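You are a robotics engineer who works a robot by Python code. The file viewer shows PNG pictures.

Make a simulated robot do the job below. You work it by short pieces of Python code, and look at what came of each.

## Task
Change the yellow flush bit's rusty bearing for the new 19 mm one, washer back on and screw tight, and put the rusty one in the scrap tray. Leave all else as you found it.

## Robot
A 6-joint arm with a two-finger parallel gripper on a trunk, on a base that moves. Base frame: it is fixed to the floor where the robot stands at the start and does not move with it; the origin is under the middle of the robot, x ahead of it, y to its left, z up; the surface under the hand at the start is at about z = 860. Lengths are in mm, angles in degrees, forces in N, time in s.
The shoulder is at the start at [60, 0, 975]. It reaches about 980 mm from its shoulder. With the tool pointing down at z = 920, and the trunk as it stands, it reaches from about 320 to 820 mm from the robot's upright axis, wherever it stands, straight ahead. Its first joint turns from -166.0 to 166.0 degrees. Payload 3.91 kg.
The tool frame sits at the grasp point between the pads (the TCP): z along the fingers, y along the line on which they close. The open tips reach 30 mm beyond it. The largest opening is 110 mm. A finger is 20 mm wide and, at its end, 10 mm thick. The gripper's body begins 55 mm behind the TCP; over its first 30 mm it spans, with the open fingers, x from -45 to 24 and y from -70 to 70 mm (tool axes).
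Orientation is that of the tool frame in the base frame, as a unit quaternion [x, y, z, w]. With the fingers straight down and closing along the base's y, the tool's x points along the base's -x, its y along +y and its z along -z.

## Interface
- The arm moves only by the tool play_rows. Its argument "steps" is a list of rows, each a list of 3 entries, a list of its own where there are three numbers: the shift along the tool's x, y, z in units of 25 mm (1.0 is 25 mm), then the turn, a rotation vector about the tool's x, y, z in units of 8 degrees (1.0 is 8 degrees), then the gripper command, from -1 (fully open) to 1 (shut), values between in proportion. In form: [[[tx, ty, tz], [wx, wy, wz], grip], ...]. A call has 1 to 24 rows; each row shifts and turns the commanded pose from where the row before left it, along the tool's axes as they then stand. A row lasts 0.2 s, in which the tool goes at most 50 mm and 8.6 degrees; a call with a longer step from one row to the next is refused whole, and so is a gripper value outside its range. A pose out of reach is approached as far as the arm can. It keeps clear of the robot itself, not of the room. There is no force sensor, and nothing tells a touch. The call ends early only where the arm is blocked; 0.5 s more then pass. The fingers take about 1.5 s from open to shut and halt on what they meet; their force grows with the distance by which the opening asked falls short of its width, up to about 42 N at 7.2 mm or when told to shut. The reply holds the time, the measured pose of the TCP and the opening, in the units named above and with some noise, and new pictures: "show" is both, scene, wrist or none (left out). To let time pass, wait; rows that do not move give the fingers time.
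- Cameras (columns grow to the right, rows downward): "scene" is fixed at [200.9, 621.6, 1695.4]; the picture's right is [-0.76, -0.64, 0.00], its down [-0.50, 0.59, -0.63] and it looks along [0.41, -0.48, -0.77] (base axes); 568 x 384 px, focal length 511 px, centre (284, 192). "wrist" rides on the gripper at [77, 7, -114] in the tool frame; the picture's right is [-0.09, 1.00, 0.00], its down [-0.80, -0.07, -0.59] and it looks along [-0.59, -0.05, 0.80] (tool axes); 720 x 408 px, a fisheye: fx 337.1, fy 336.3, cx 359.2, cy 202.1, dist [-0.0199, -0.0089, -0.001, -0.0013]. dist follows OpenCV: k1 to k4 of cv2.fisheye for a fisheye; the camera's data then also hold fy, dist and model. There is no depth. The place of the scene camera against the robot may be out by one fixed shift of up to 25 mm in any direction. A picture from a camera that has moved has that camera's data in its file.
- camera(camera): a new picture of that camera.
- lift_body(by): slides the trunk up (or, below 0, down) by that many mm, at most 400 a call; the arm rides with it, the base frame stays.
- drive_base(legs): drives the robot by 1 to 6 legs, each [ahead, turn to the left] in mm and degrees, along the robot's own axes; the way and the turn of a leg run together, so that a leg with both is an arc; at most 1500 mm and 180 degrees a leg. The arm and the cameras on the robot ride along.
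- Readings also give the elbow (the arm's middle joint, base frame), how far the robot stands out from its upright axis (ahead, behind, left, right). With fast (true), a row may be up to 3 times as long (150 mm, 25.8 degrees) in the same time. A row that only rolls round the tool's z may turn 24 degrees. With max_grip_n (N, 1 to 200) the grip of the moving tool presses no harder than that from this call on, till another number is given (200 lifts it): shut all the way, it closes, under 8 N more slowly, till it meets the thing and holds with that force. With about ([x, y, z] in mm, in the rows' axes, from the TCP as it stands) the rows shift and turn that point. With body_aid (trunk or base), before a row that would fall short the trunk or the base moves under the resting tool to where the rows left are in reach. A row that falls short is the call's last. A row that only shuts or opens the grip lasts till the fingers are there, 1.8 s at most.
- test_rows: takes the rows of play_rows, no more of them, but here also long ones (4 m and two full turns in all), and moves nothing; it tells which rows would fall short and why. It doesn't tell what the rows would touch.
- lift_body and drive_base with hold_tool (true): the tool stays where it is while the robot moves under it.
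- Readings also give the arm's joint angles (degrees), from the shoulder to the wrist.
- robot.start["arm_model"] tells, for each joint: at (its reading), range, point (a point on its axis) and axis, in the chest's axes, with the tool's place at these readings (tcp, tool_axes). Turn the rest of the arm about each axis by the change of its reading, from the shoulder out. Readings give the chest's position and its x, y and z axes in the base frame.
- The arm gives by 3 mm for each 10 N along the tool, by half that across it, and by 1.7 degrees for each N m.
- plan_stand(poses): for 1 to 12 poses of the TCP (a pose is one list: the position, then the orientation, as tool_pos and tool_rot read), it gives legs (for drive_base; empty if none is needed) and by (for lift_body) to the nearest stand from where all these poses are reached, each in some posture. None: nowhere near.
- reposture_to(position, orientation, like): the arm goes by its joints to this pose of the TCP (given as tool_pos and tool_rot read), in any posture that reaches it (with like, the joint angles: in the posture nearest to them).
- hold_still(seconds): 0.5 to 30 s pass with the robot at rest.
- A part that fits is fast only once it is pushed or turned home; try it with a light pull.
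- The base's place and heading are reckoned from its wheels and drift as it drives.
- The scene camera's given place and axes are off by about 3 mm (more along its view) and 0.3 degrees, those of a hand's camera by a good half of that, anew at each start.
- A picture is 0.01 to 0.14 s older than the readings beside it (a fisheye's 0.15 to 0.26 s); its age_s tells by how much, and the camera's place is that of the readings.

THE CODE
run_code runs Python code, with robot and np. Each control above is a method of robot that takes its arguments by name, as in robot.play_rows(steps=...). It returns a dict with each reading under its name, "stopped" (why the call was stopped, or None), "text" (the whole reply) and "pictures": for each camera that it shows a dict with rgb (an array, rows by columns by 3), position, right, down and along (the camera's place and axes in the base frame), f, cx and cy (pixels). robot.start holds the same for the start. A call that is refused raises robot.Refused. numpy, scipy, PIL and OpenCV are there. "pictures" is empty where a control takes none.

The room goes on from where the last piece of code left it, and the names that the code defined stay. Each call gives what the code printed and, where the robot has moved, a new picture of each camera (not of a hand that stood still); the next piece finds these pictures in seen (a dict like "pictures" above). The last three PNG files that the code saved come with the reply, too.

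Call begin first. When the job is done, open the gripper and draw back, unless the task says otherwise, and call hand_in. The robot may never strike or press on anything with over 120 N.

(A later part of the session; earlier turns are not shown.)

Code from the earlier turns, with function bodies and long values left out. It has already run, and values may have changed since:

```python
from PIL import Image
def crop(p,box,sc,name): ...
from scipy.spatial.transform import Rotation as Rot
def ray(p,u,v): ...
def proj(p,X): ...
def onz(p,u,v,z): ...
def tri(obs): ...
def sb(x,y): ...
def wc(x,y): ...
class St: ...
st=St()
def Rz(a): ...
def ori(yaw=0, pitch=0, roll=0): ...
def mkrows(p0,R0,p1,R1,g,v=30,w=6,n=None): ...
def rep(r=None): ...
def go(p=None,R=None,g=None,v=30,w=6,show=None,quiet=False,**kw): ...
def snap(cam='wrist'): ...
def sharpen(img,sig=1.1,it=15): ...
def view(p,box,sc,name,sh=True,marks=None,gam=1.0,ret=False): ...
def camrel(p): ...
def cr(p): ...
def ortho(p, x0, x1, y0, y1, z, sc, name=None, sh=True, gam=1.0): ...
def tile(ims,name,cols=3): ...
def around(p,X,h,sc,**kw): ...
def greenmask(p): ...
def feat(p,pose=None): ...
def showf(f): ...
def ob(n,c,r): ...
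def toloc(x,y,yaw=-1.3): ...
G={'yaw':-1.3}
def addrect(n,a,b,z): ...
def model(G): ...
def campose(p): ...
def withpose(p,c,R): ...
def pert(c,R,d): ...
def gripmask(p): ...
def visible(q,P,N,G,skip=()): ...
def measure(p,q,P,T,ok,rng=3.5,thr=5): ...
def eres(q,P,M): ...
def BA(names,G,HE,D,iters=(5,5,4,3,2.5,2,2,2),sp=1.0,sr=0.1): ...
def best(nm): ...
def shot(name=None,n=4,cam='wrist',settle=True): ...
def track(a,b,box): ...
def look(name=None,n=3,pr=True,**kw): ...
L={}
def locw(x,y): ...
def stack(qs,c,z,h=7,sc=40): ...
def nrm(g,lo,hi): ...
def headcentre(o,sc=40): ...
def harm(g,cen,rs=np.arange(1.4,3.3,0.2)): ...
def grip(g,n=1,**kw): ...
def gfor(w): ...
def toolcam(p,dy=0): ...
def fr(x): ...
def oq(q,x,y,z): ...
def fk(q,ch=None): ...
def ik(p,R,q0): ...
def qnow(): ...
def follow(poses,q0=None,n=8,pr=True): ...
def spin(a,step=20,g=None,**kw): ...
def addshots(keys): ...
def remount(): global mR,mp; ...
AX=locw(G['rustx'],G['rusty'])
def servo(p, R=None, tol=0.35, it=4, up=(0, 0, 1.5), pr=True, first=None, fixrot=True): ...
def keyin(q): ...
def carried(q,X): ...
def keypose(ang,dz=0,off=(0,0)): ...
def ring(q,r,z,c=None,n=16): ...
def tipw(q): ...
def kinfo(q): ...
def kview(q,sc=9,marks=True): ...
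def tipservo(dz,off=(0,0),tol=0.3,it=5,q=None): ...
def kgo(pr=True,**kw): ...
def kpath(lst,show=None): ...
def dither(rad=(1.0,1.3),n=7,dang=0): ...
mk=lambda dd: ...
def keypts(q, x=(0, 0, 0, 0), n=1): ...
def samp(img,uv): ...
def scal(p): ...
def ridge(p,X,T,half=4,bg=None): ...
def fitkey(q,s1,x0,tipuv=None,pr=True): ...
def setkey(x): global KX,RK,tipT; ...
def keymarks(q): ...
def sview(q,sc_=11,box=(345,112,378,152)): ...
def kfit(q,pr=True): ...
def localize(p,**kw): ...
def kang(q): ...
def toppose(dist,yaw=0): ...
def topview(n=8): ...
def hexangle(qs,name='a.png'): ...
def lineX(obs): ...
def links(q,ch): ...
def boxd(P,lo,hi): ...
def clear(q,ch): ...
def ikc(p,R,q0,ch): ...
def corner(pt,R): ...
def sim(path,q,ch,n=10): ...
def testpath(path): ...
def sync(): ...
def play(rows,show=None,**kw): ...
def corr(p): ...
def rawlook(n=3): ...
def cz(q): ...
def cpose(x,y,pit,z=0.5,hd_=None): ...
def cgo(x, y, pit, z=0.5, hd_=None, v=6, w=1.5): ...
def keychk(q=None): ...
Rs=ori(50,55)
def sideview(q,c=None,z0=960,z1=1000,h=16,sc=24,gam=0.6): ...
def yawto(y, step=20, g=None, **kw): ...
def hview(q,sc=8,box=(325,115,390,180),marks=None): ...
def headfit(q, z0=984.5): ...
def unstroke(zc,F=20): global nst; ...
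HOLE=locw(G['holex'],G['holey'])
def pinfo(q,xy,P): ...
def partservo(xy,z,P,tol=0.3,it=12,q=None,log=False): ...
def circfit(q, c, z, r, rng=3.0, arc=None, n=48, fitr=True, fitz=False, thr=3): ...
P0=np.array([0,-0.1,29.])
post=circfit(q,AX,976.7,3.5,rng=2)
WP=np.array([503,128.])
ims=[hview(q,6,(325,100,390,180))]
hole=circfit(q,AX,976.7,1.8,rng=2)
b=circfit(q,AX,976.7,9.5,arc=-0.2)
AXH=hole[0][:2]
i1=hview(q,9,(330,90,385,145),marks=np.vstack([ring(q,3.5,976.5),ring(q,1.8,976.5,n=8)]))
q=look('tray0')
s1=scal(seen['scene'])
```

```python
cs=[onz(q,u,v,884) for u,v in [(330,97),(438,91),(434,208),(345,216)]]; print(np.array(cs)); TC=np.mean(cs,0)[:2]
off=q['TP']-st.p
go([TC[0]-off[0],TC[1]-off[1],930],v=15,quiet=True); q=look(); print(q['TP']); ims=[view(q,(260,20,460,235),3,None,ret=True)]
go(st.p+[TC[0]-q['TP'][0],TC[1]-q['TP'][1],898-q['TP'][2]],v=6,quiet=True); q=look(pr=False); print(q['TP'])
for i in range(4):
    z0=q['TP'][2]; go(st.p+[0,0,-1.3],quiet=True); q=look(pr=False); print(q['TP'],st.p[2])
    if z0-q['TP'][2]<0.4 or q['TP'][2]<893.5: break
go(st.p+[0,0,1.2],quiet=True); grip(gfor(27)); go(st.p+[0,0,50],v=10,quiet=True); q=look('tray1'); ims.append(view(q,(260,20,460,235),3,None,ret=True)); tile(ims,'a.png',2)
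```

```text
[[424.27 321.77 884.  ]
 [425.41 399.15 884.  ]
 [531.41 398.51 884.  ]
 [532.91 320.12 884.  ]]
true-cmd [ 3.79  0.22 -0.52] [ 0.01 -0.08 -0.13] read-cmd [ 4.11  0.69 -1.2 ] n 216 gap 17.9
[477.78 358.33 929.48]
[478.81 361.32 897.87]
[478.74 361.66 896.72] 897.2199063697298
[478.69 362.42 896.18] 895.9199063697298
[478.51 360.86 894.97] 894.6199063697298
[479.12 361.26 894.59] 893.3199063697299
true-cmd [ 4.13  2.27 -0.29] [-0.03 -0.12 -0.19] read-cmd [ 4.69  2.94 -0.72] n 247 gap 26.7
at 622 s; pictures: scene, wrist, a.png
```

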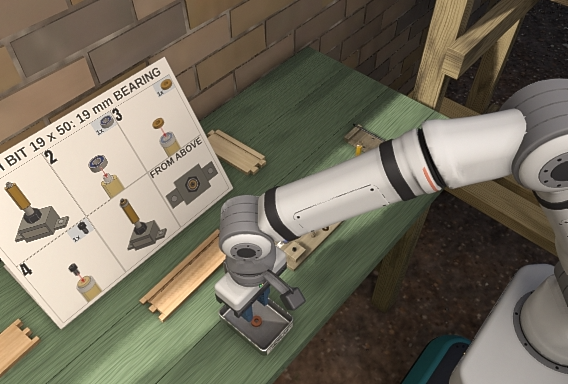

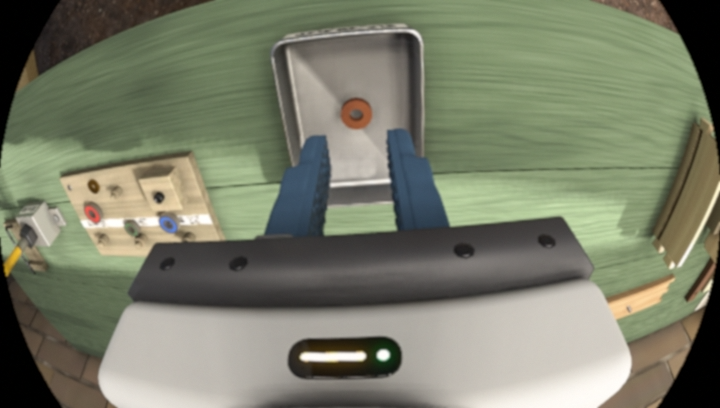

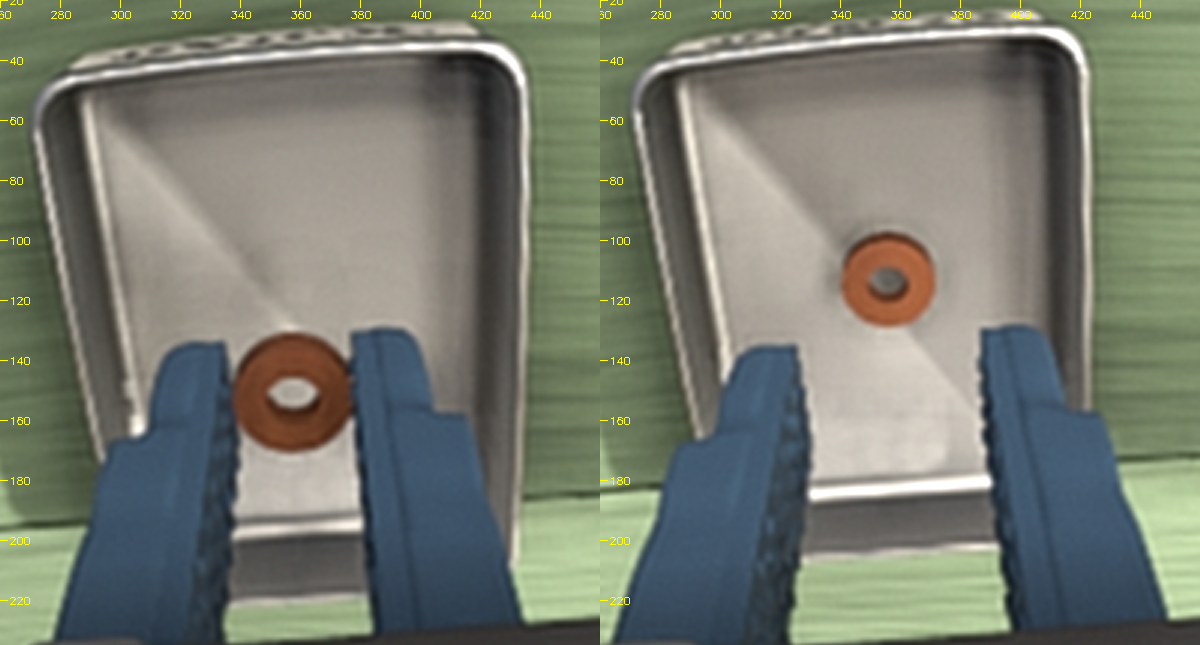

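```python
go([500,300,965],v=20,quiet=True); go([562,199,930],ori(0),v=20,g=gfor(44),quiet=True); q=look('b0')
BL=locw(G['bluex'],G['bluey'])
print(circfit(q,BL,874,8.3),circfit(q,BL,874,3.6,rng=2))
i1=ortho(q,515,580,170,230,874,10,'ret',gam=0.8)
go([552,199,930],ori(45),quiet=True); q=look('b1'); print(circfit(q,BL,874,8.3),circfit(q,BL,874,3.6,rng=2))
i2=ortho(q,515,580,170,230,874,10,'ret',gam=0.8); tile([i1,i2],'a.png',2)
```

```text
true-cmd [3.48 2.   0.2 ] [ 0.03 -0.07 -0.17] read-cmd [ 2.9  3.6 -0.6] n 234 gap 44.0
(array([546.98, 200.05,   8.02]), 48, np.float64(0.09)) (array([547.28, 199.62,   4.74]), 48, np.float64(0.32))
true-cmd [2.79 1.72 0.45] [ 0.05  0.07 -0.31] read-cmd [3.  2.4 0.7] n 134 gap 44.0
(array([546.08, 199.51,   8.43]), 48, np.float64(0.42)) (array([547.16, 200.19,   3.69]), 48, np.float64(0.08))
at 628 s; pictures: scene, wrist, a.png
```

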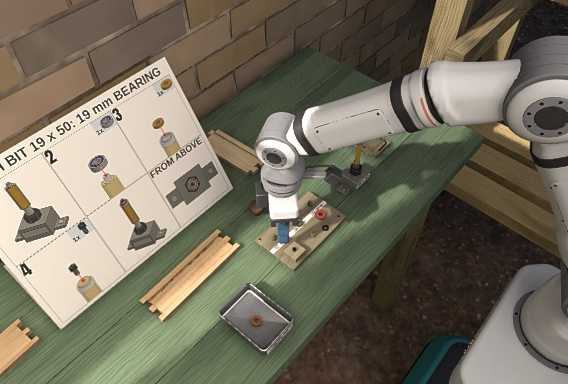

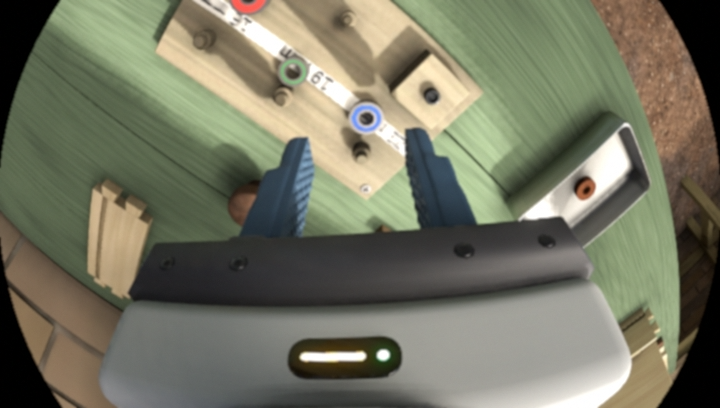

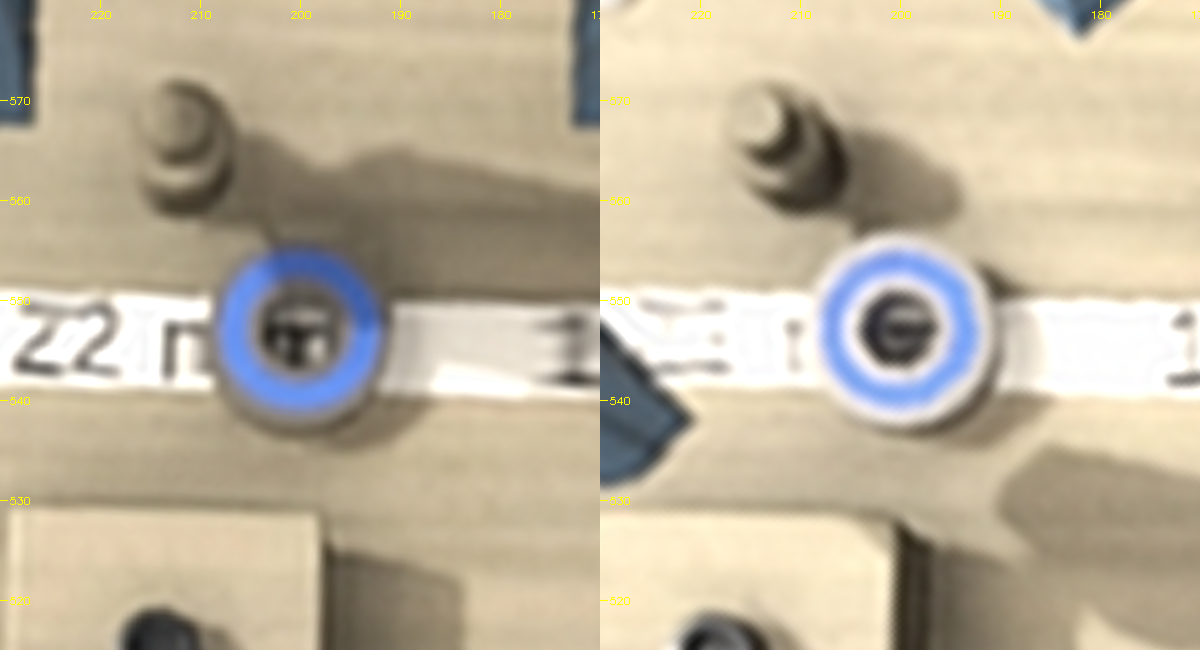

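```python
BL=np.array([547.1,200.1]); off=q['TP']-st.p
go([BL[0]-off[0],BL[1]-off[1],918],ori(0),g=gfor(26),quiet=True)
q=partservo(BL,908,P0,tol=0.7); q=partservo(BL,900.3,P0,tol=0.45,q=q); ims=[hview(q,7)]
grip(1,max_grip_n=15); q=look('b2'); pinfo(q,BL,P0); ims.append(hview(q,7)); zgb=q['TP'][2]
go(st.p+[0,0,5],v=2.5,quiet=True); go(st.p+[0,0,35],v=8,quiet=True); q=look('b3'); ims.append(hview(q,7)); tile(ims,'a.png',3)
```

```text
part err [ 0.25 -0.24  0.23] its 2 gap 26.4 n 239
part err [0.15 0.52 0.71] its 4 gap 26.4 n 231
true-cmd [3.73 2.   0.87] [-0.05  0.03 -0.3 ] read-cmd [5.22 2.21 1.67] n 231 gap 18.4
part off [0.7  0.66] TCP z 900.71 cmd z 899.83 gap 18.4
true-cmd [3.44 1.53 1.1 ] [ 0.03 -0.06 -0.28] read-cmd [4.22 2.11 0.77] n 274 gap 18.4
at 644 s; pictures: scene, wrist, a.png
```

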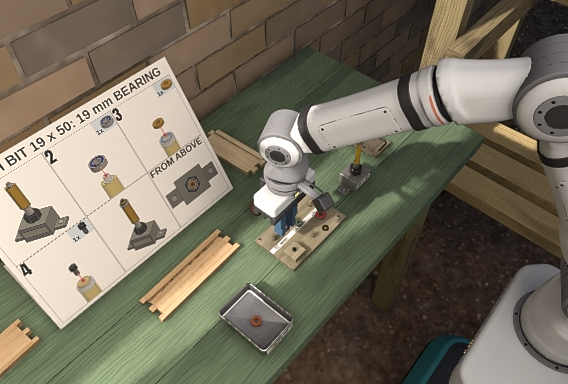

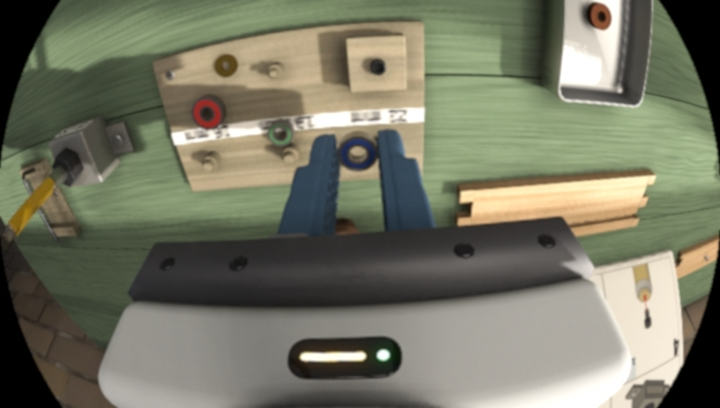

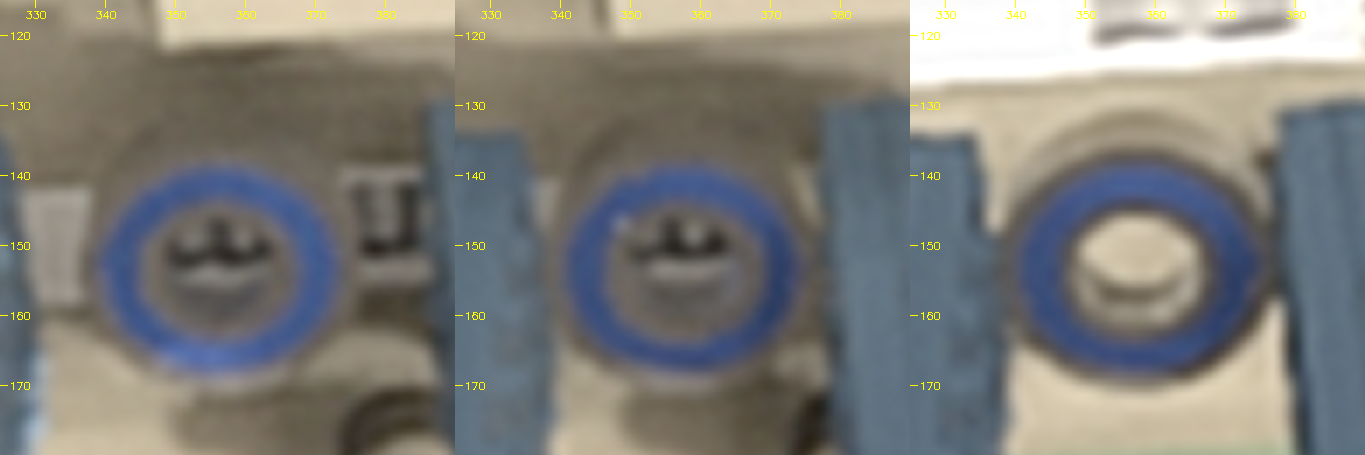

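```python
def toolcirc(q,z,r,c=(0,0),**kw): return circfit(toolcam(q),np.array(c,float),z,r,**kw)
print('blue',toolcirc(q,26.6,8.0),toolcirc(L['b2'],26.6,8.0),toolcirc(L['b2'],26.6,4.9,rng=2))
r1=L['r1']; print('rust',toolcirc(r1,26.45,3.9,rng=2),toolcirc(r1,26.45,9.3,arc=-0.2),toolcirc(L['tray0'],26.45,9.3,arc=-0.2),toolcirc(q,26.6,9.3,arc=-0.2))
PB=np.r_[toolcirc(L['b2'],26.6,8.0)[0][:2],26.6]; PR=np.r_[toolcirc(r1,26.45,3.9,rng=2)[0][:2],26.45]
POST=(r1['TP']+r1['TR'].apply(PR))[:2]; print('PB',PB,'PR',PR,'POST',POST,'AX',AX)
SKIP={'hole','rust','blue'}
go([540,150,1040],v=15,quiet=True); go([AX[0]-1,AX[1],1025],v=15,quiet=True); q=look()
q=partservo(POST,1014,PB,tol=0.6,q=q)
Image.fromarray(hview(q,9,marks=ring(q,3.5,976.5,POST))).save('a.png')
```

```text
blue (array([ 0.22, -0.22,  9.29]), 43, np.float64(0.09)) (array([ 0.24, -0.13,  7.78]), 44, np.float64(0.19)) (array([ 0.12, -0.06,  5.41]), 48, np.float64(0.13))
rust (array([ 0.18, -0.03,  4.04]), 48, np.float64(0.09)) (array([1.02, 0.15, 9.68]), 27, np.float64(0.28)) (array([ 0.27, -0.19,  9.27]), 27, np.float64(0.1)) (array([ 0.85, -0.12,  9.83]), 26, np.float64(0.24))
PB [ 0.24 -0.13 26.6 ] PR [ 0.18 -0.03 26.45] POST [536.81 -17.58] AX [535.9  -17.29]
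true-cmd [ 2.41  1.94 -0.77] [-0.02 -0.01 -0.33] read-cmd [ 1.6   2.99 -1.2 ] n 299 gap 18.4
part err [ 0.02  0.2  -0.1 ] its 1 gap 18.4 n 298
at 651 s; pictures: scene, wrist, a.png
```

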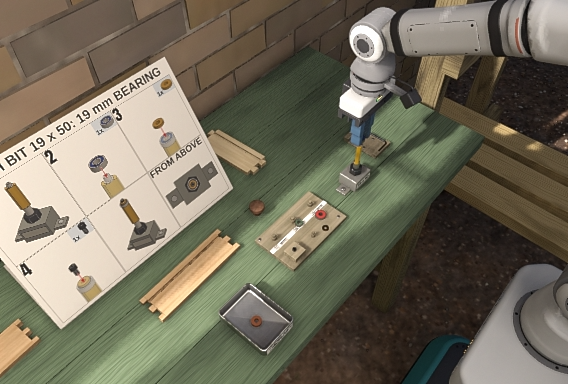

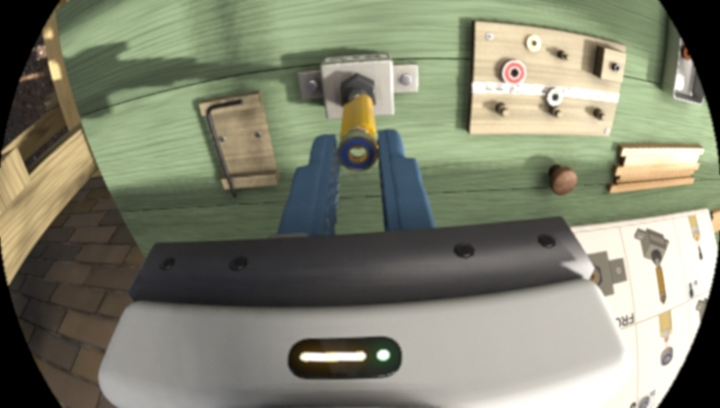

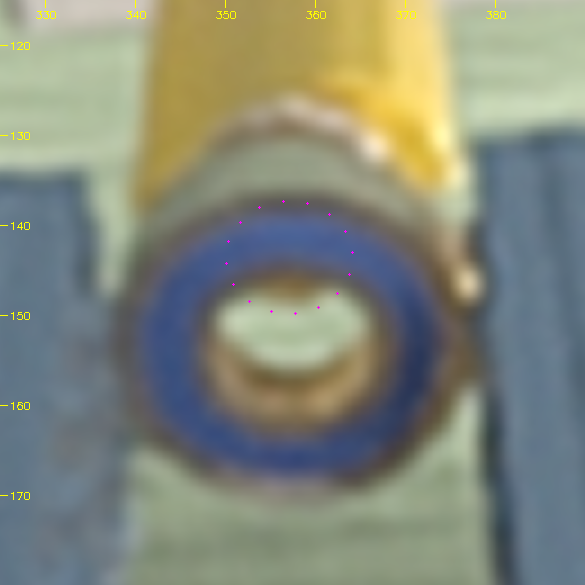

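```python
POST=np.array([536.25,-17.4])
q=partservo(POST,1010.7,PB,tol=0.3,q=q); ims=[hview(q,6)]; o=q['TP'][2]-q['cp'][2]
for i in range(5):
    go(st.p-[0,0,2.0],quiet=True); q=look(pr=False); pinfo(q,POST,PB); ims.append(hview(q,6))
    if q['TP'][2]-q['cp'][2]-o>1.3: break
tile(ims,'a.png',3)
```

```text
part err [-0.01 -0.31 -0.13] its 4 gap 18.4 n 298
part off [ 0.22 -0.35] TCP z 1008.39 cmd z 1009.65 gap 18.4
part off [ 0.29 -0.  ] TCP z 1006.83 cmd z 1007.65 gap 18.4
part off [ 0.52 -0.29] TCP z 1005.07 cmd z 1005.65 gap 18.4
part off [ 0.63 -0.1 ] TCP z 1002.82 cmd z 1003.65 gap 18.4
part off [ 0.35 -0.55] TCP z 1002.0 cmd z 1001.65 gap 18.4
at 662 s; pictures: scene, wrist, a.png
```

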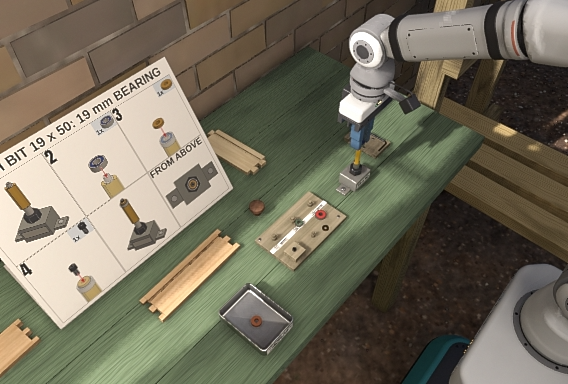

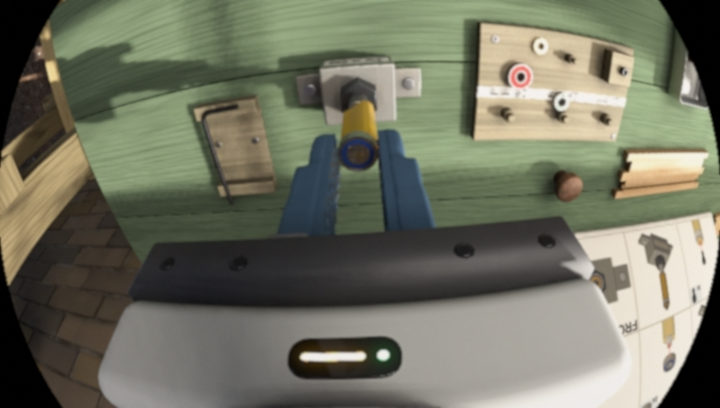

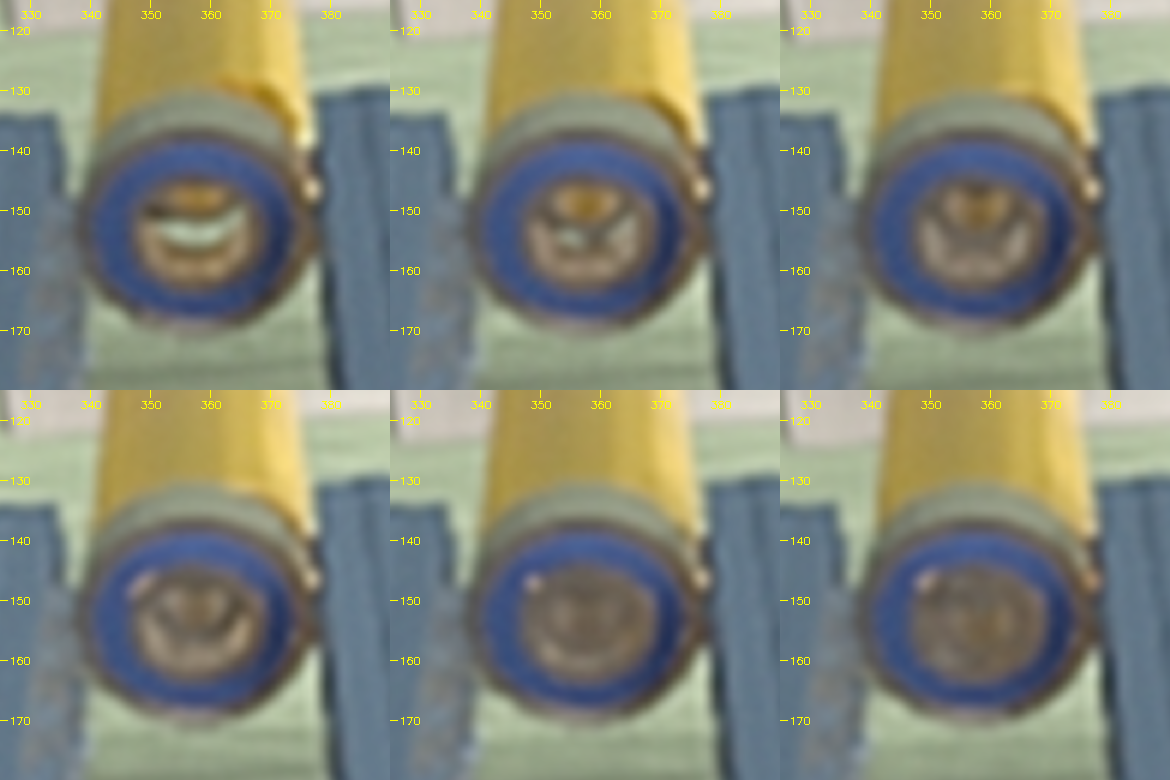

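```python
go(st.p-[0,0,1.5],quiet=True); q=look(pr=False); pinfo(q,POST,PB); ims=[hview(q,6)]
go(st.p+[0,0,1.5],quiet=True); grip(gfor(30)); go(st.p+[0,0,25],v=6,quiet=True); q=look('b4'); ims.append(hview(q,6,(325,100,390,165)))
tile(ims,'b.png',2)
def sidelook(name,z=980):
    grip(-1); ps=np.array([AX[0],AX[1],z])-Rs.apply([2,0,-8])
    go([st.p[0],st.p[1],1050],quiet=True); go([520,-40,1050],ori(50,0),quiet=True,w=8); go(ps+[0,0,60],Rs,quiet=True,w=8); go(ps,quiet=True)
    q=look(name); print('cam',q['position']); o=sideview(q,z0=962,z1=992)
    go(ps+[0,0,70],quiet=True); go([AX[0],AX[1],1050],ori(0),quiet=True,w=8)
    return o
Image.fromarray(sidelook('side1')).save('a.png')
```

```text
part off [ 0.25 -0.38] TCP z 1002.12 cmd z 1000.15 gap 18.4
true-cmd [ 2.82  2.05 -1.27] [-0.   -0.04 -0.36] read-cmd [ 3.1   2.18 -1.25] n 292 gap 30.1
true-cmd [ 2.12  2.06 -2.74] [-0.22 -0.31 -0.34] read-cmd [ 2.45  3.59 -1.45] n 150 gap 110.0
cam [ 449.6  -108.19  977.97]
at 676 s; pictures: scene, wrist, b.png, a.png
```

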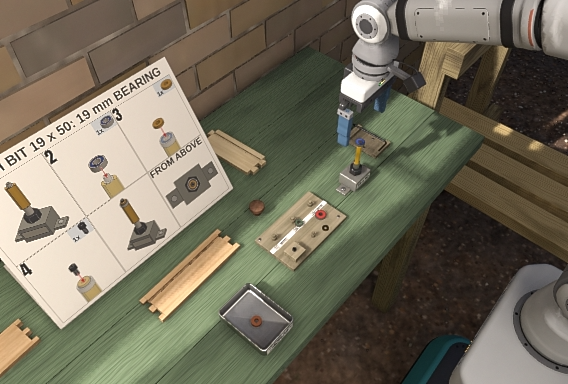

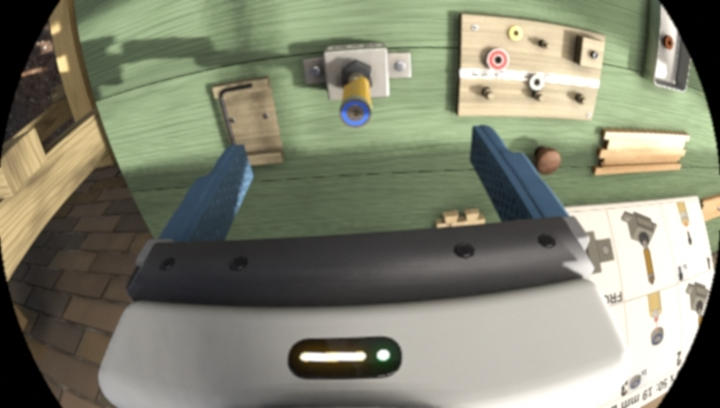

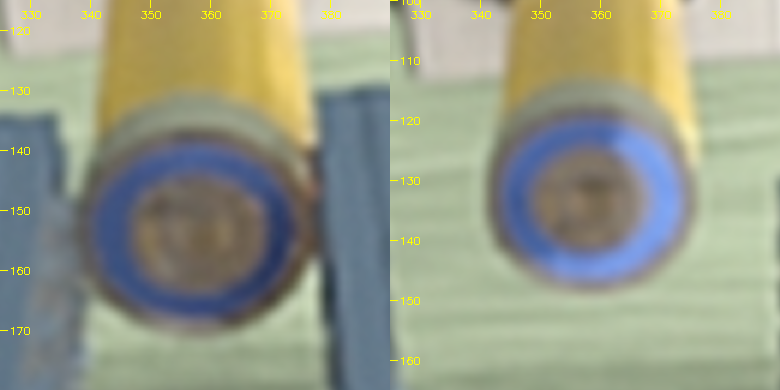

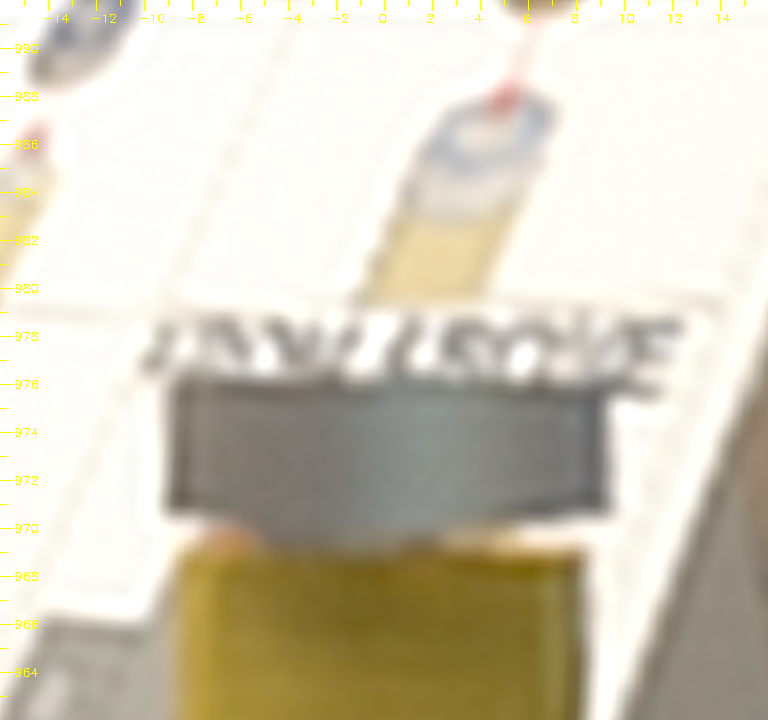

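```python
st.p=st.p+[2.3,1.8,-1.0]; st.R=Rot.from_rotvec([0,-0.05,-0.3],degrees=True)*st.R
go([515,110,1040],ori(0),v=25,g=gfor(22),quiet=True); go([WP[0],WP[1],920],v=25,quiet=True); q=look('w4')
w=circfit(q,WP,871.3,6.7,arc=-0.2); h=circfit(q,WP,871.3,2.65); print(w,h)
WC=h[0][:2]
q=partservo(WC,903,P0,tol=0.5,q=q); ims=[hview(q,7,marks=ring(q,2.65,871.3,WC))]
for i in range(5):
    z0=q['TP'][2]; go(st.p+[0,0,-1.3],quiet=True); q=look(pr=False); pinfo(q,WC,P0)
    if z0-q['TP'][2]<0.3: break
zc=q['TP'][2]; ims.append(hview(q,7,marks=ring(q,2.65,871.3,WC))); tile(ims,'a.png',2)
```

```text
true-cmd [ 1.36 -1.47  0.79] [-0.25  0.01 -0.12] read-cmd [ 1.7 -1.9  0. ] n 187 gap 53.3
(array([503.18, 128.34,   6.94]), 27, np.float64(0.09)) (array([503.54, 128.55,   2.56]), 48, np.float64(0.1))
part err [-0.07  0.09 -0.38] its 4 gap 21.8 n 167
part off [-0.04 -0.01] TCP z 901.44 cmd z 900.91 gap 21.8
part off [0.14 0.06] TCP z 900.07 cmd z 899.61 gap 21.8
part off [ 0.02 -0.1 ] TCP z 899.86 cmd z 898.31 gap 22.3
at 690 s; pictures: scene, wrist, a.png
```

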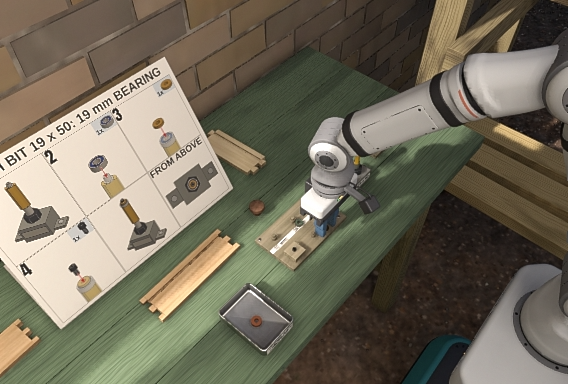

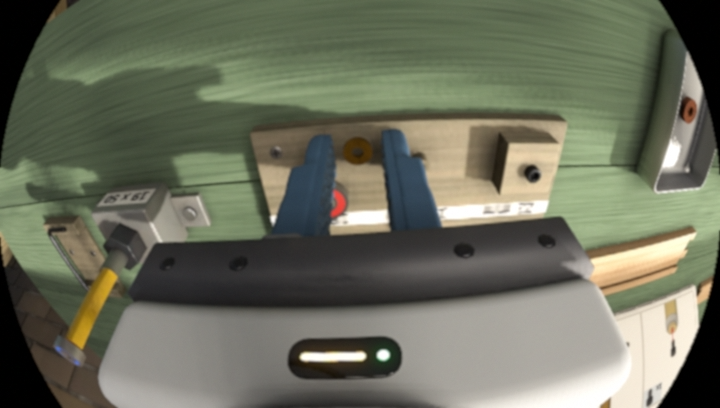

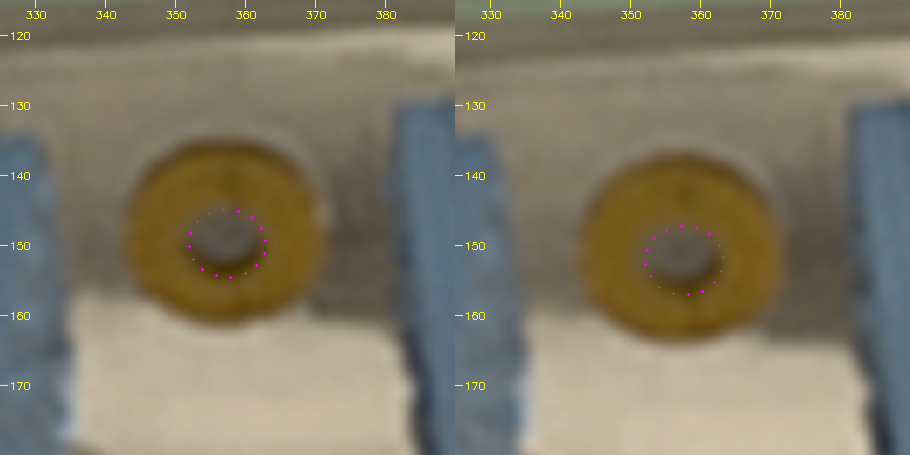

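```python
go(st.p+[0,0,1.4],quiet=True); grip(1,max_grip_n=8); q=look('w5'); pinfo(q,WC,P0); zgw=q['TP'][2]; ims=[hview(q,6)]
go(st.p+[0,0,5],v=2.5,quiet=True); go(st.p+[0,0,35],v=8,quiet=True); q=look('w6'); ims.append(hview(q,6))
zt_=28.6; a1=toolcirc(q,zt_,2.6,rng=2); a2=toolcirc(q,zt_,6.7,arc=-0.2); print(a1,a2)
go([510,115,1035],v=12,quiet=True); go([AX[0],AX[1],1035],v=12,quiet=True); q=look('w7')
print('bearing',circfit(q,AX,976.7,8.0),circfit(q,AX,976.7,5.2,rng=2)); ims.append(hview(q,6,(325,100,390,170),marks=ring(q,8,976.7,POST)))
tile(ims,'a.png',3)
```

```text
true-cmd [ 0.64 -0.2   0.22] [-0.1   0.15 -0.08] read-cmd [1.11 1.06 1.39] n 170 gap 12.4
part off [ 0.01 -0.06] TCP z 899.93 cmd z 899.71 gap 12.4
true-cmd [ 0.41 -0.17  0.32] [-0.13  0.11 -0.12] read-cmd [0.61 0.26 0.19] n 180 gap 12.4
(array([0.79, 0.06, 2.42]), 48, np.float64(0.34)) (array([0.2 , 0.15, 6.82]), 27, np.float64(0.17))
true-cmd [1.04 1.2  1.17] [-0.08  0.14 -0.14] read-cmd [0.7  2.69 0.4 ] n 303 gap 12.4
bearing (array([535.97, -17.78,   7.95]), 48, np.float64(0.08)) (array([535.97, -17.65,   4.99]), 48, np.float64(0.12))
at 701 s; pictures: scene, wrist, a.png
```

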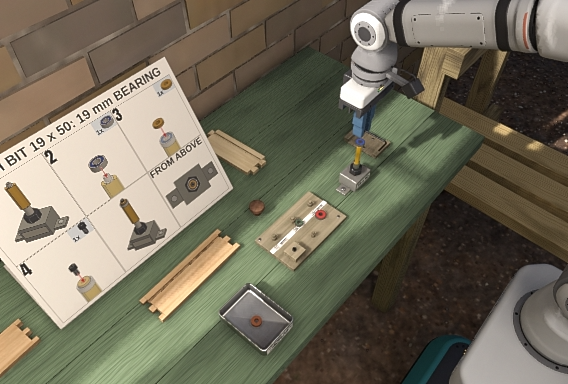

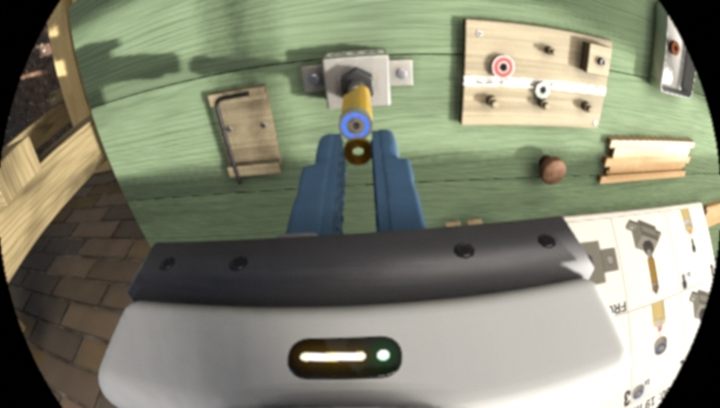

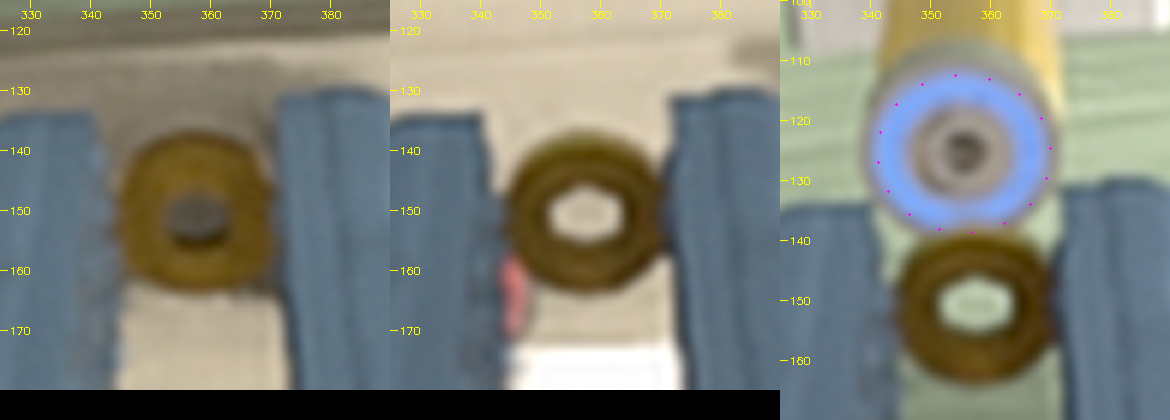

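```python
hole=circfit(q,AX,976.5,1.8,rng=2); print(hole)
PW=onz(toolcam(q),357.5,150.6,29.4); print(PW)
POST=np.array([536.0,-17.5])
q=partservo(POST,1012,PW,tol=0.6,q=q); q=partservo(POST,1009.3,PW,tol=0.25,q=q); ims=[hview(q,7,marks=ring(q,1.8,976.6,POST,8))]
for i in range(3):
    z0=q['TP'][2]; go(st.p+[0,0,-1.2],quiet=True); q=look(pr=False); pinfo(q,POST,PW); ims.append(hview(q,7,marks=ring(q,1.8,976.6,POST,8)))
    if z0-q['TP'][2]<0.4: break
tile(ims,'a.png',2)
```

```text
(array([536.07, -17.23,   1.83]), 48, np.float64(0.14))
[ 0.46 -0.08 29.4 ]
part err [ 0.58  0.17 -0.03] its 1 gap 12.4 n 298
part err [ 0.03  0.08 -0.29] its 2 gap 12.4 n 296
part off [0.21 0.13] TCP z 1007.89 cmd z 1006.83 gap 12.4
part off [-0.38 -0.36] TCP z 1007.77 cmd z 1005.63 gap 12.4
at 707 s; pictures: scene, wrist, a.png
```

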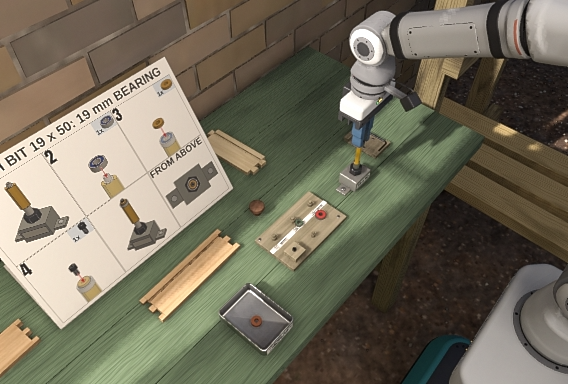

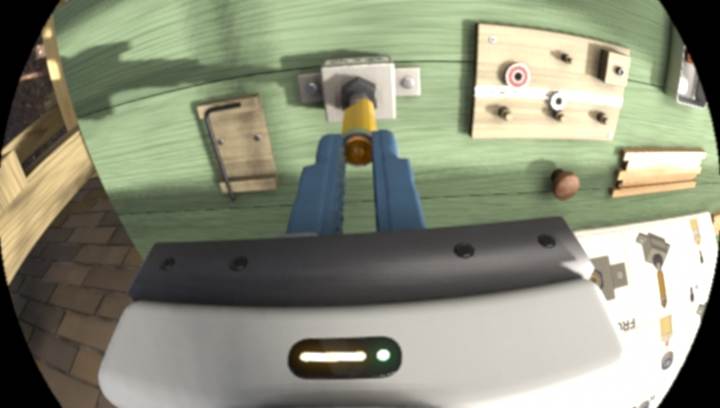

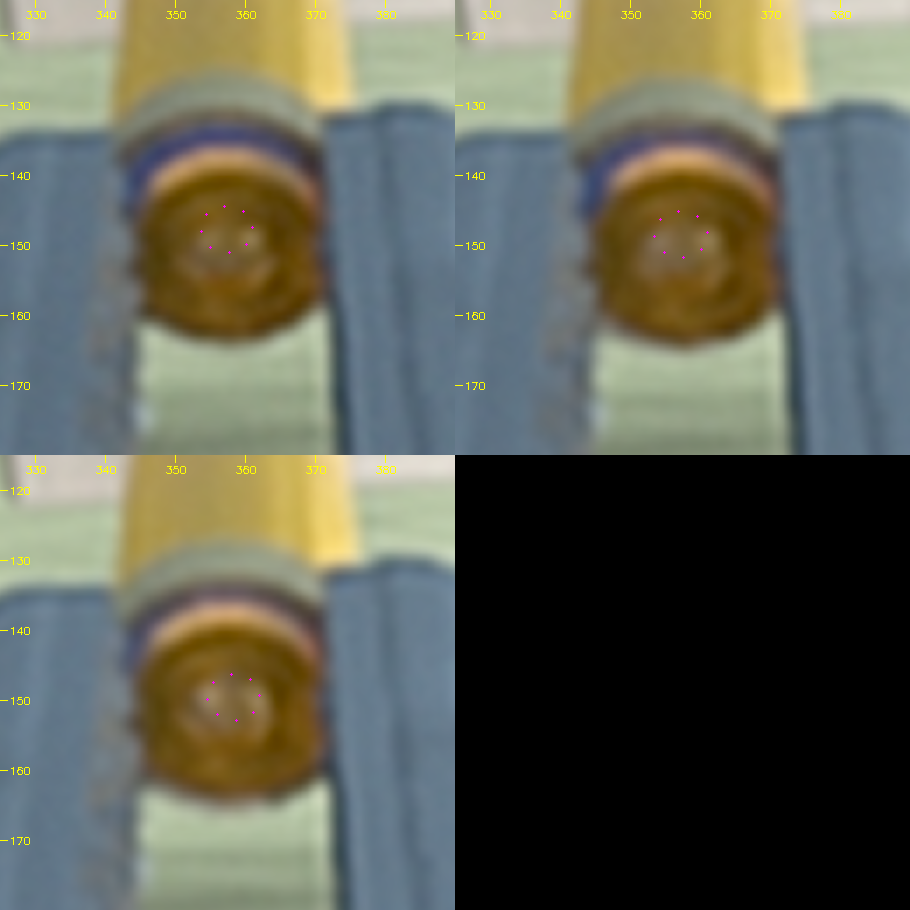

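```python
grip(gfor(18)); go(st.p+[0,0,4],v=2,quiet=True); go(st.p+[0,0,12],g=gfor(26),v=6,quiet=True); q=look('w8')
h=circfit(q,POST,979.8,2.65,rng=2); w=circfit(q,POST,979.8,6.7,rng=1.5,arc=0); print(h,w)
ims=[hview(q,8,(325,105,390,170),marks=ring(q,2.65,979.8,POST,12))]
yawto(90); q=look('w9'); h=circfit(q,POST,979.8,2.65,rng=2); print(h); ims.append(hview(q,8,(325,105,390,170),marks=ring(q,2.65,979.8,POST,12)))
yawto(0)
tile(ims,'a.png',2)
```

```text
true-cmd [2.   0.71 1.4 ] [-0.04  0.01 -0.12] read-cmd [2.73 0.07 2.07] n 297 gap 25.8
(array([535.37, -17.51,   2.14]), 48, np.float64(0.39)) (array([536.8 , -17.22,   6.3 ]), 21, np.float64(0.22))
true-cmd [0.82 0.41 1.39] [0.   0.11 0.15] read-cmd [ 1.53 -0.13  0.57] n 89 gap 25.8
(array([535.81, -16.89,   2.31]), 48, np.float64(0.06))
at 713 s; pictures: scene, wrist, a.png
```

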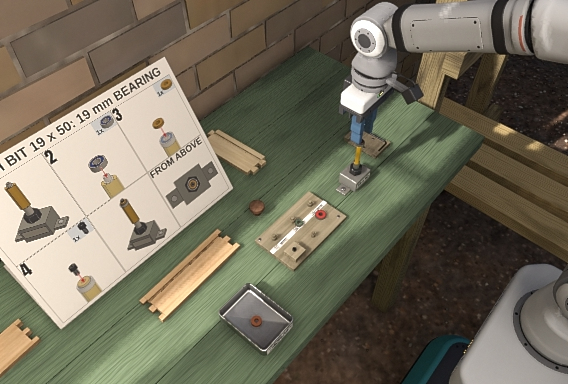

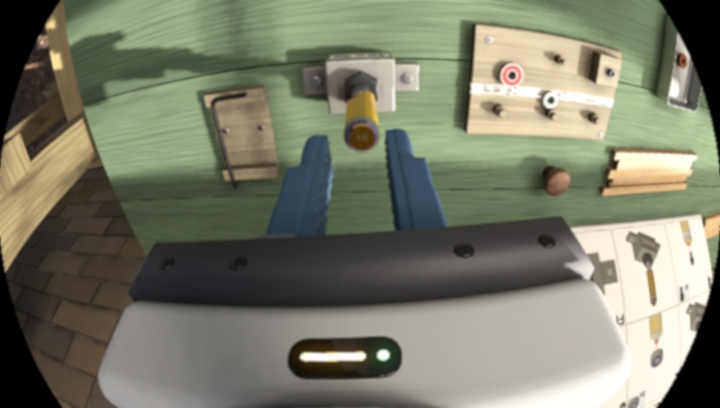

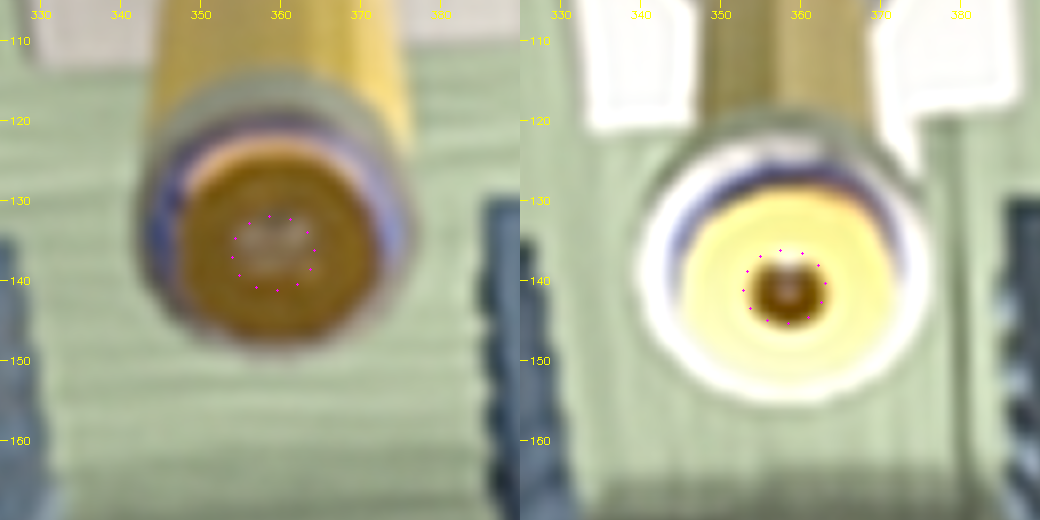

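```python
go([530,10,1045],v=20,quiet=True,g=gfor(18)); go([515,150,1040],v=25,quiet=True); go([HOLE[0],HOLE[1],932],v=25,quiet=True); q=look('s0')
hf=circfit(q,HOLE,886.7,4.0,arc=-0.1,rng=2.5,fitr=False); print(hf,HOLE)
SC0=hf[0][:2]
q=partservo(SC0,916,P0,tol=0.35,q=q); ims=[hview(q,7,marks=ring(q,4,886.7,SC0))]
for i in range(4):
    z0=q['TP'][2]; go(st.p+[0,0,-1.2],quiet=True); q=look(pr=False); pinfo(q,SC0,P0)
    if z0-q['TP'][2]<0.4: break
ims.append(hview(q,7,marks=ring(q,4,886.7,SC0))); tile(ims,'a.png',2); zk=q['TP'][2]
```

```text
true-cmd [ 0.98 -0.39  2.1 ] [ 0.15  0.3  -0.1 ] read-cmd [1.31 0.05 1.4 ] n 218 gap 17.5
(array([513.19, 213.56,   3.97]), 26, np.float64(0.19)) [512.59 213.65]
part err [ 0.21  0.06 -0.61] its 3 gap 17.5 n 198
part off [0.27 0.15] TCP z 914.29 cmd z 913.6 gap 17.5
part off [0.48 0.27] TCP z 913.58 cmd z 912.4 gap 17.5
part off [0.41 0.06] TCP z 913.63 cmd z 911.2 gap 17.4
at 725 s; pictures: scene, wrist, a.png
```

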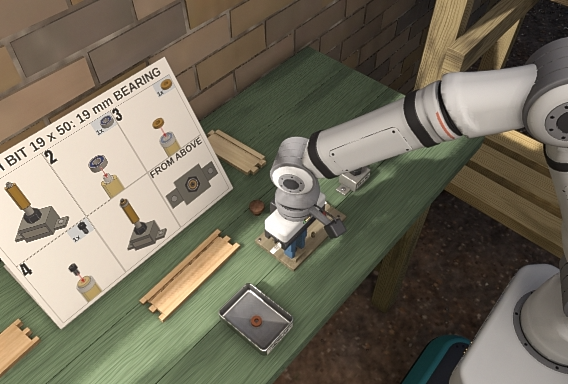

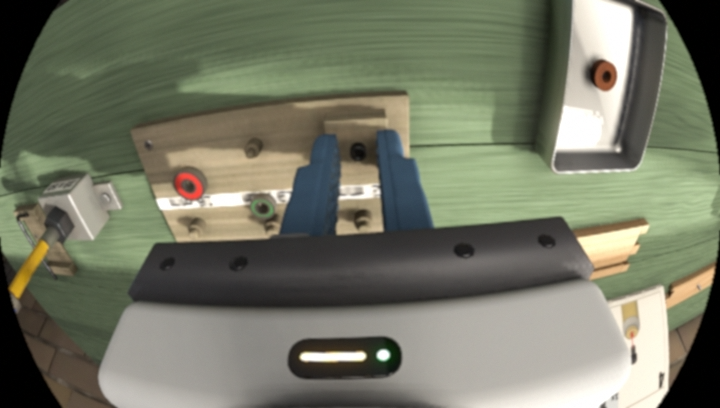

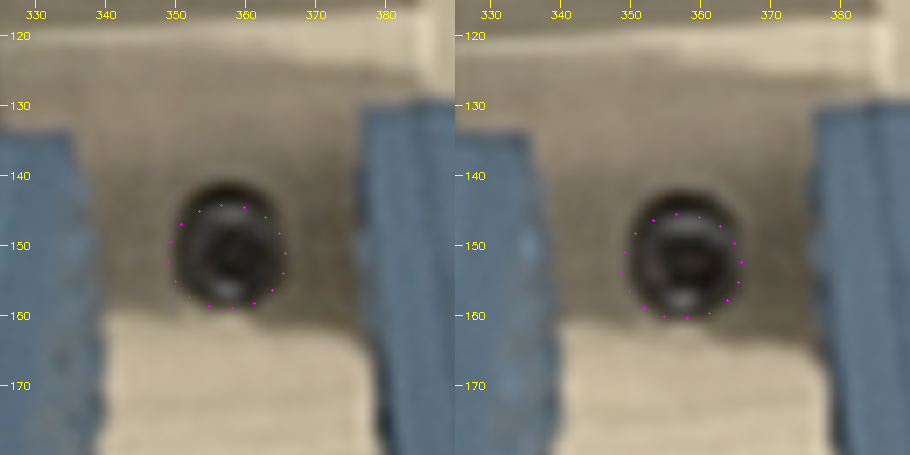

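```python
go(st.p+[-0.5,-0.1,1.9],quiet=True); q=look(pr=False); pinfo(q,SC0,P0)
grip(1,max_grip_n=15); q=look('s1'); pinfo(q,SC0,P0); ims=[hview(q,7)]; zgs=q['TP'][2]
go(st.p+[0,0,9],v=2,quiet=True); go(st.p+[0,0,25],v=8,quiet=True); q=look('s2'); ims.append(hview(q,7))
go([515,150,1045],v=12,quiet=True); go([AX[0],AX[1],1041],v=12,quiet=True); q=look('s3'); ims+=[hview(q,7),hview(L['sh1'],7)]
tile(ims,'a.png',2)
```

```text
part off [-0.11 -0.47] TCP z 913.62 cmd z 913.1 gap 17.5
true-cmd [ 1.47 -0.54  0.47] [-0.04  0.16 -0.1 ] read-cmd [1.09 0.07 1.2 ] n 198 gap 6.8
part off [ 0.   -0.69] TCP z 913.57 cmd z 913.1 gap 6.8
true-cmd [0.56 0.2  1.92] [ 0.07  0.08 -0.06] read-cmd [ 1.69 -0.03  2.3 ] n 231 gap 6.8
true-cmd [ 0.68 -0.67  0.07] [ 0.12  0.   -0.05] read-cmd [ 1.5  -0.51  1.2 ] n 304 gap 6.8
at 737 s; pictures: scene, wrist, a.png
```

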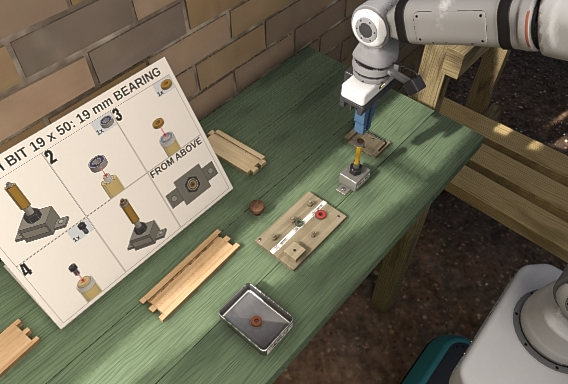

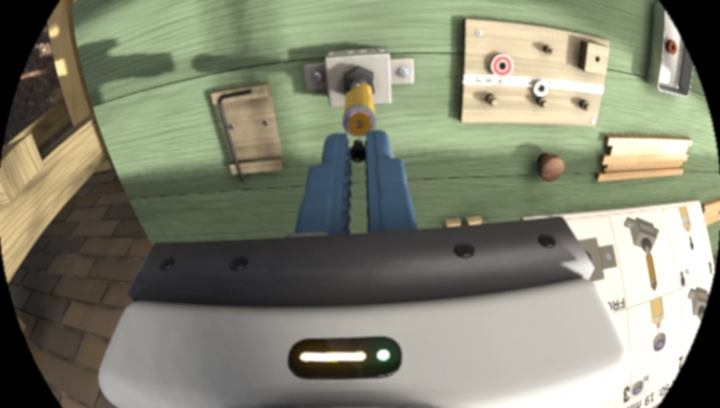

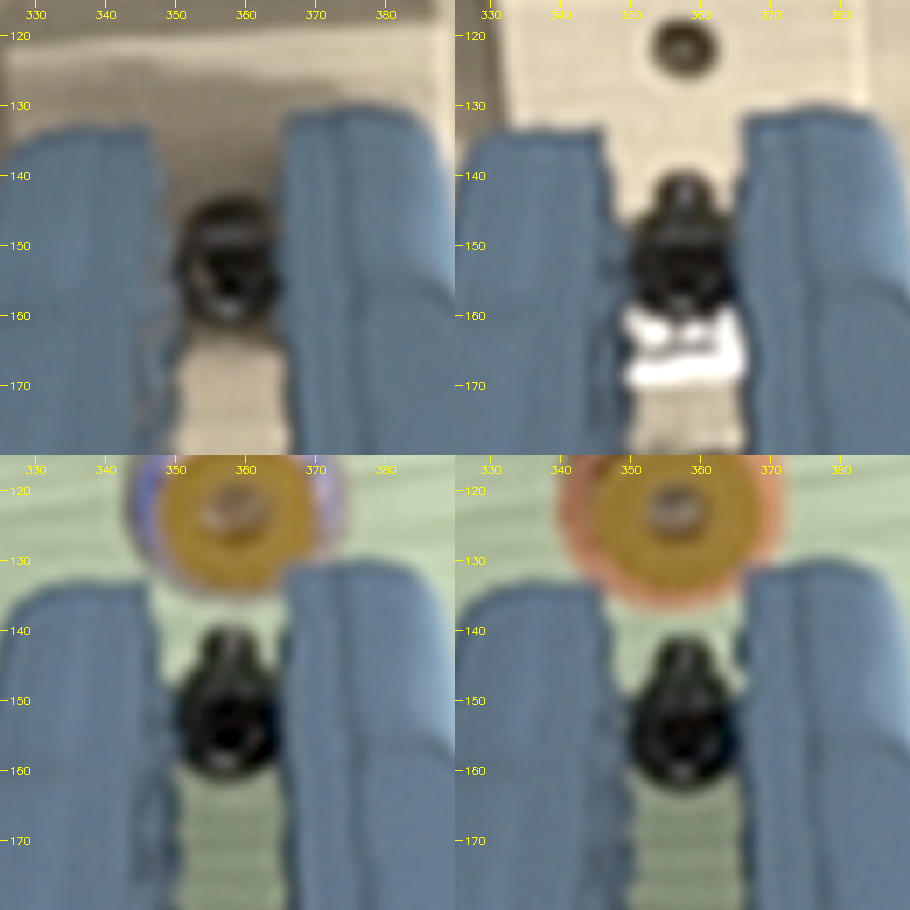

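```python
PS=onz(toolcam(q),357.4,154.0,26.2); print(PS); PS[2]=36
POST=np.array([536.0,-17.45])
q=partservo(POST,1025,PS,tol=0.6,q=q); q=partservo(POST,1020.3,PS,tol=0.25,q=q); ims=[hview(q,6,marks=ring(q,2.65,979.8,POST,8))]
for i in range(6):
    z0=q['TP'][2]; go(st.p+[0,0,-1.5],quiet=True); q=look(pr=False); pinfo(q,POST,PS); ims.append(hview(q,6,marks=ring(q,2.65,979.8,POST,8)))
    if z0-q['TP'][2]<0.45: break
tile(ims,'a.png',3)
```

```text
[ 0.33 -0.13 26.2 ]
part err [-0.53 -0.27 -0.08] its 2 gap 6.8 n 298
part err [0.13 0.12 0.25] its 5 gap 6.8 n 298
part off [0.37 0.24] TCP z 1018.97 cmd z 1018.42 gap 6.8
part off [0.43 0.19] TCP z 1017.69 cmd z 1016.92 gap 6.8
part off [0.55 0.15] TCP z 1016.68 cmd z 1015.42 gap 6.8
part off [-0.45 -0.14] TCP z 1014.45 cmd z 1013.92 gap 7.1
part off [-0.46 -0.16] TCP z 1014.48 cmd z 1012.42 gap 7.1
at 752 s; pictures: scene, wrist, a.png
```

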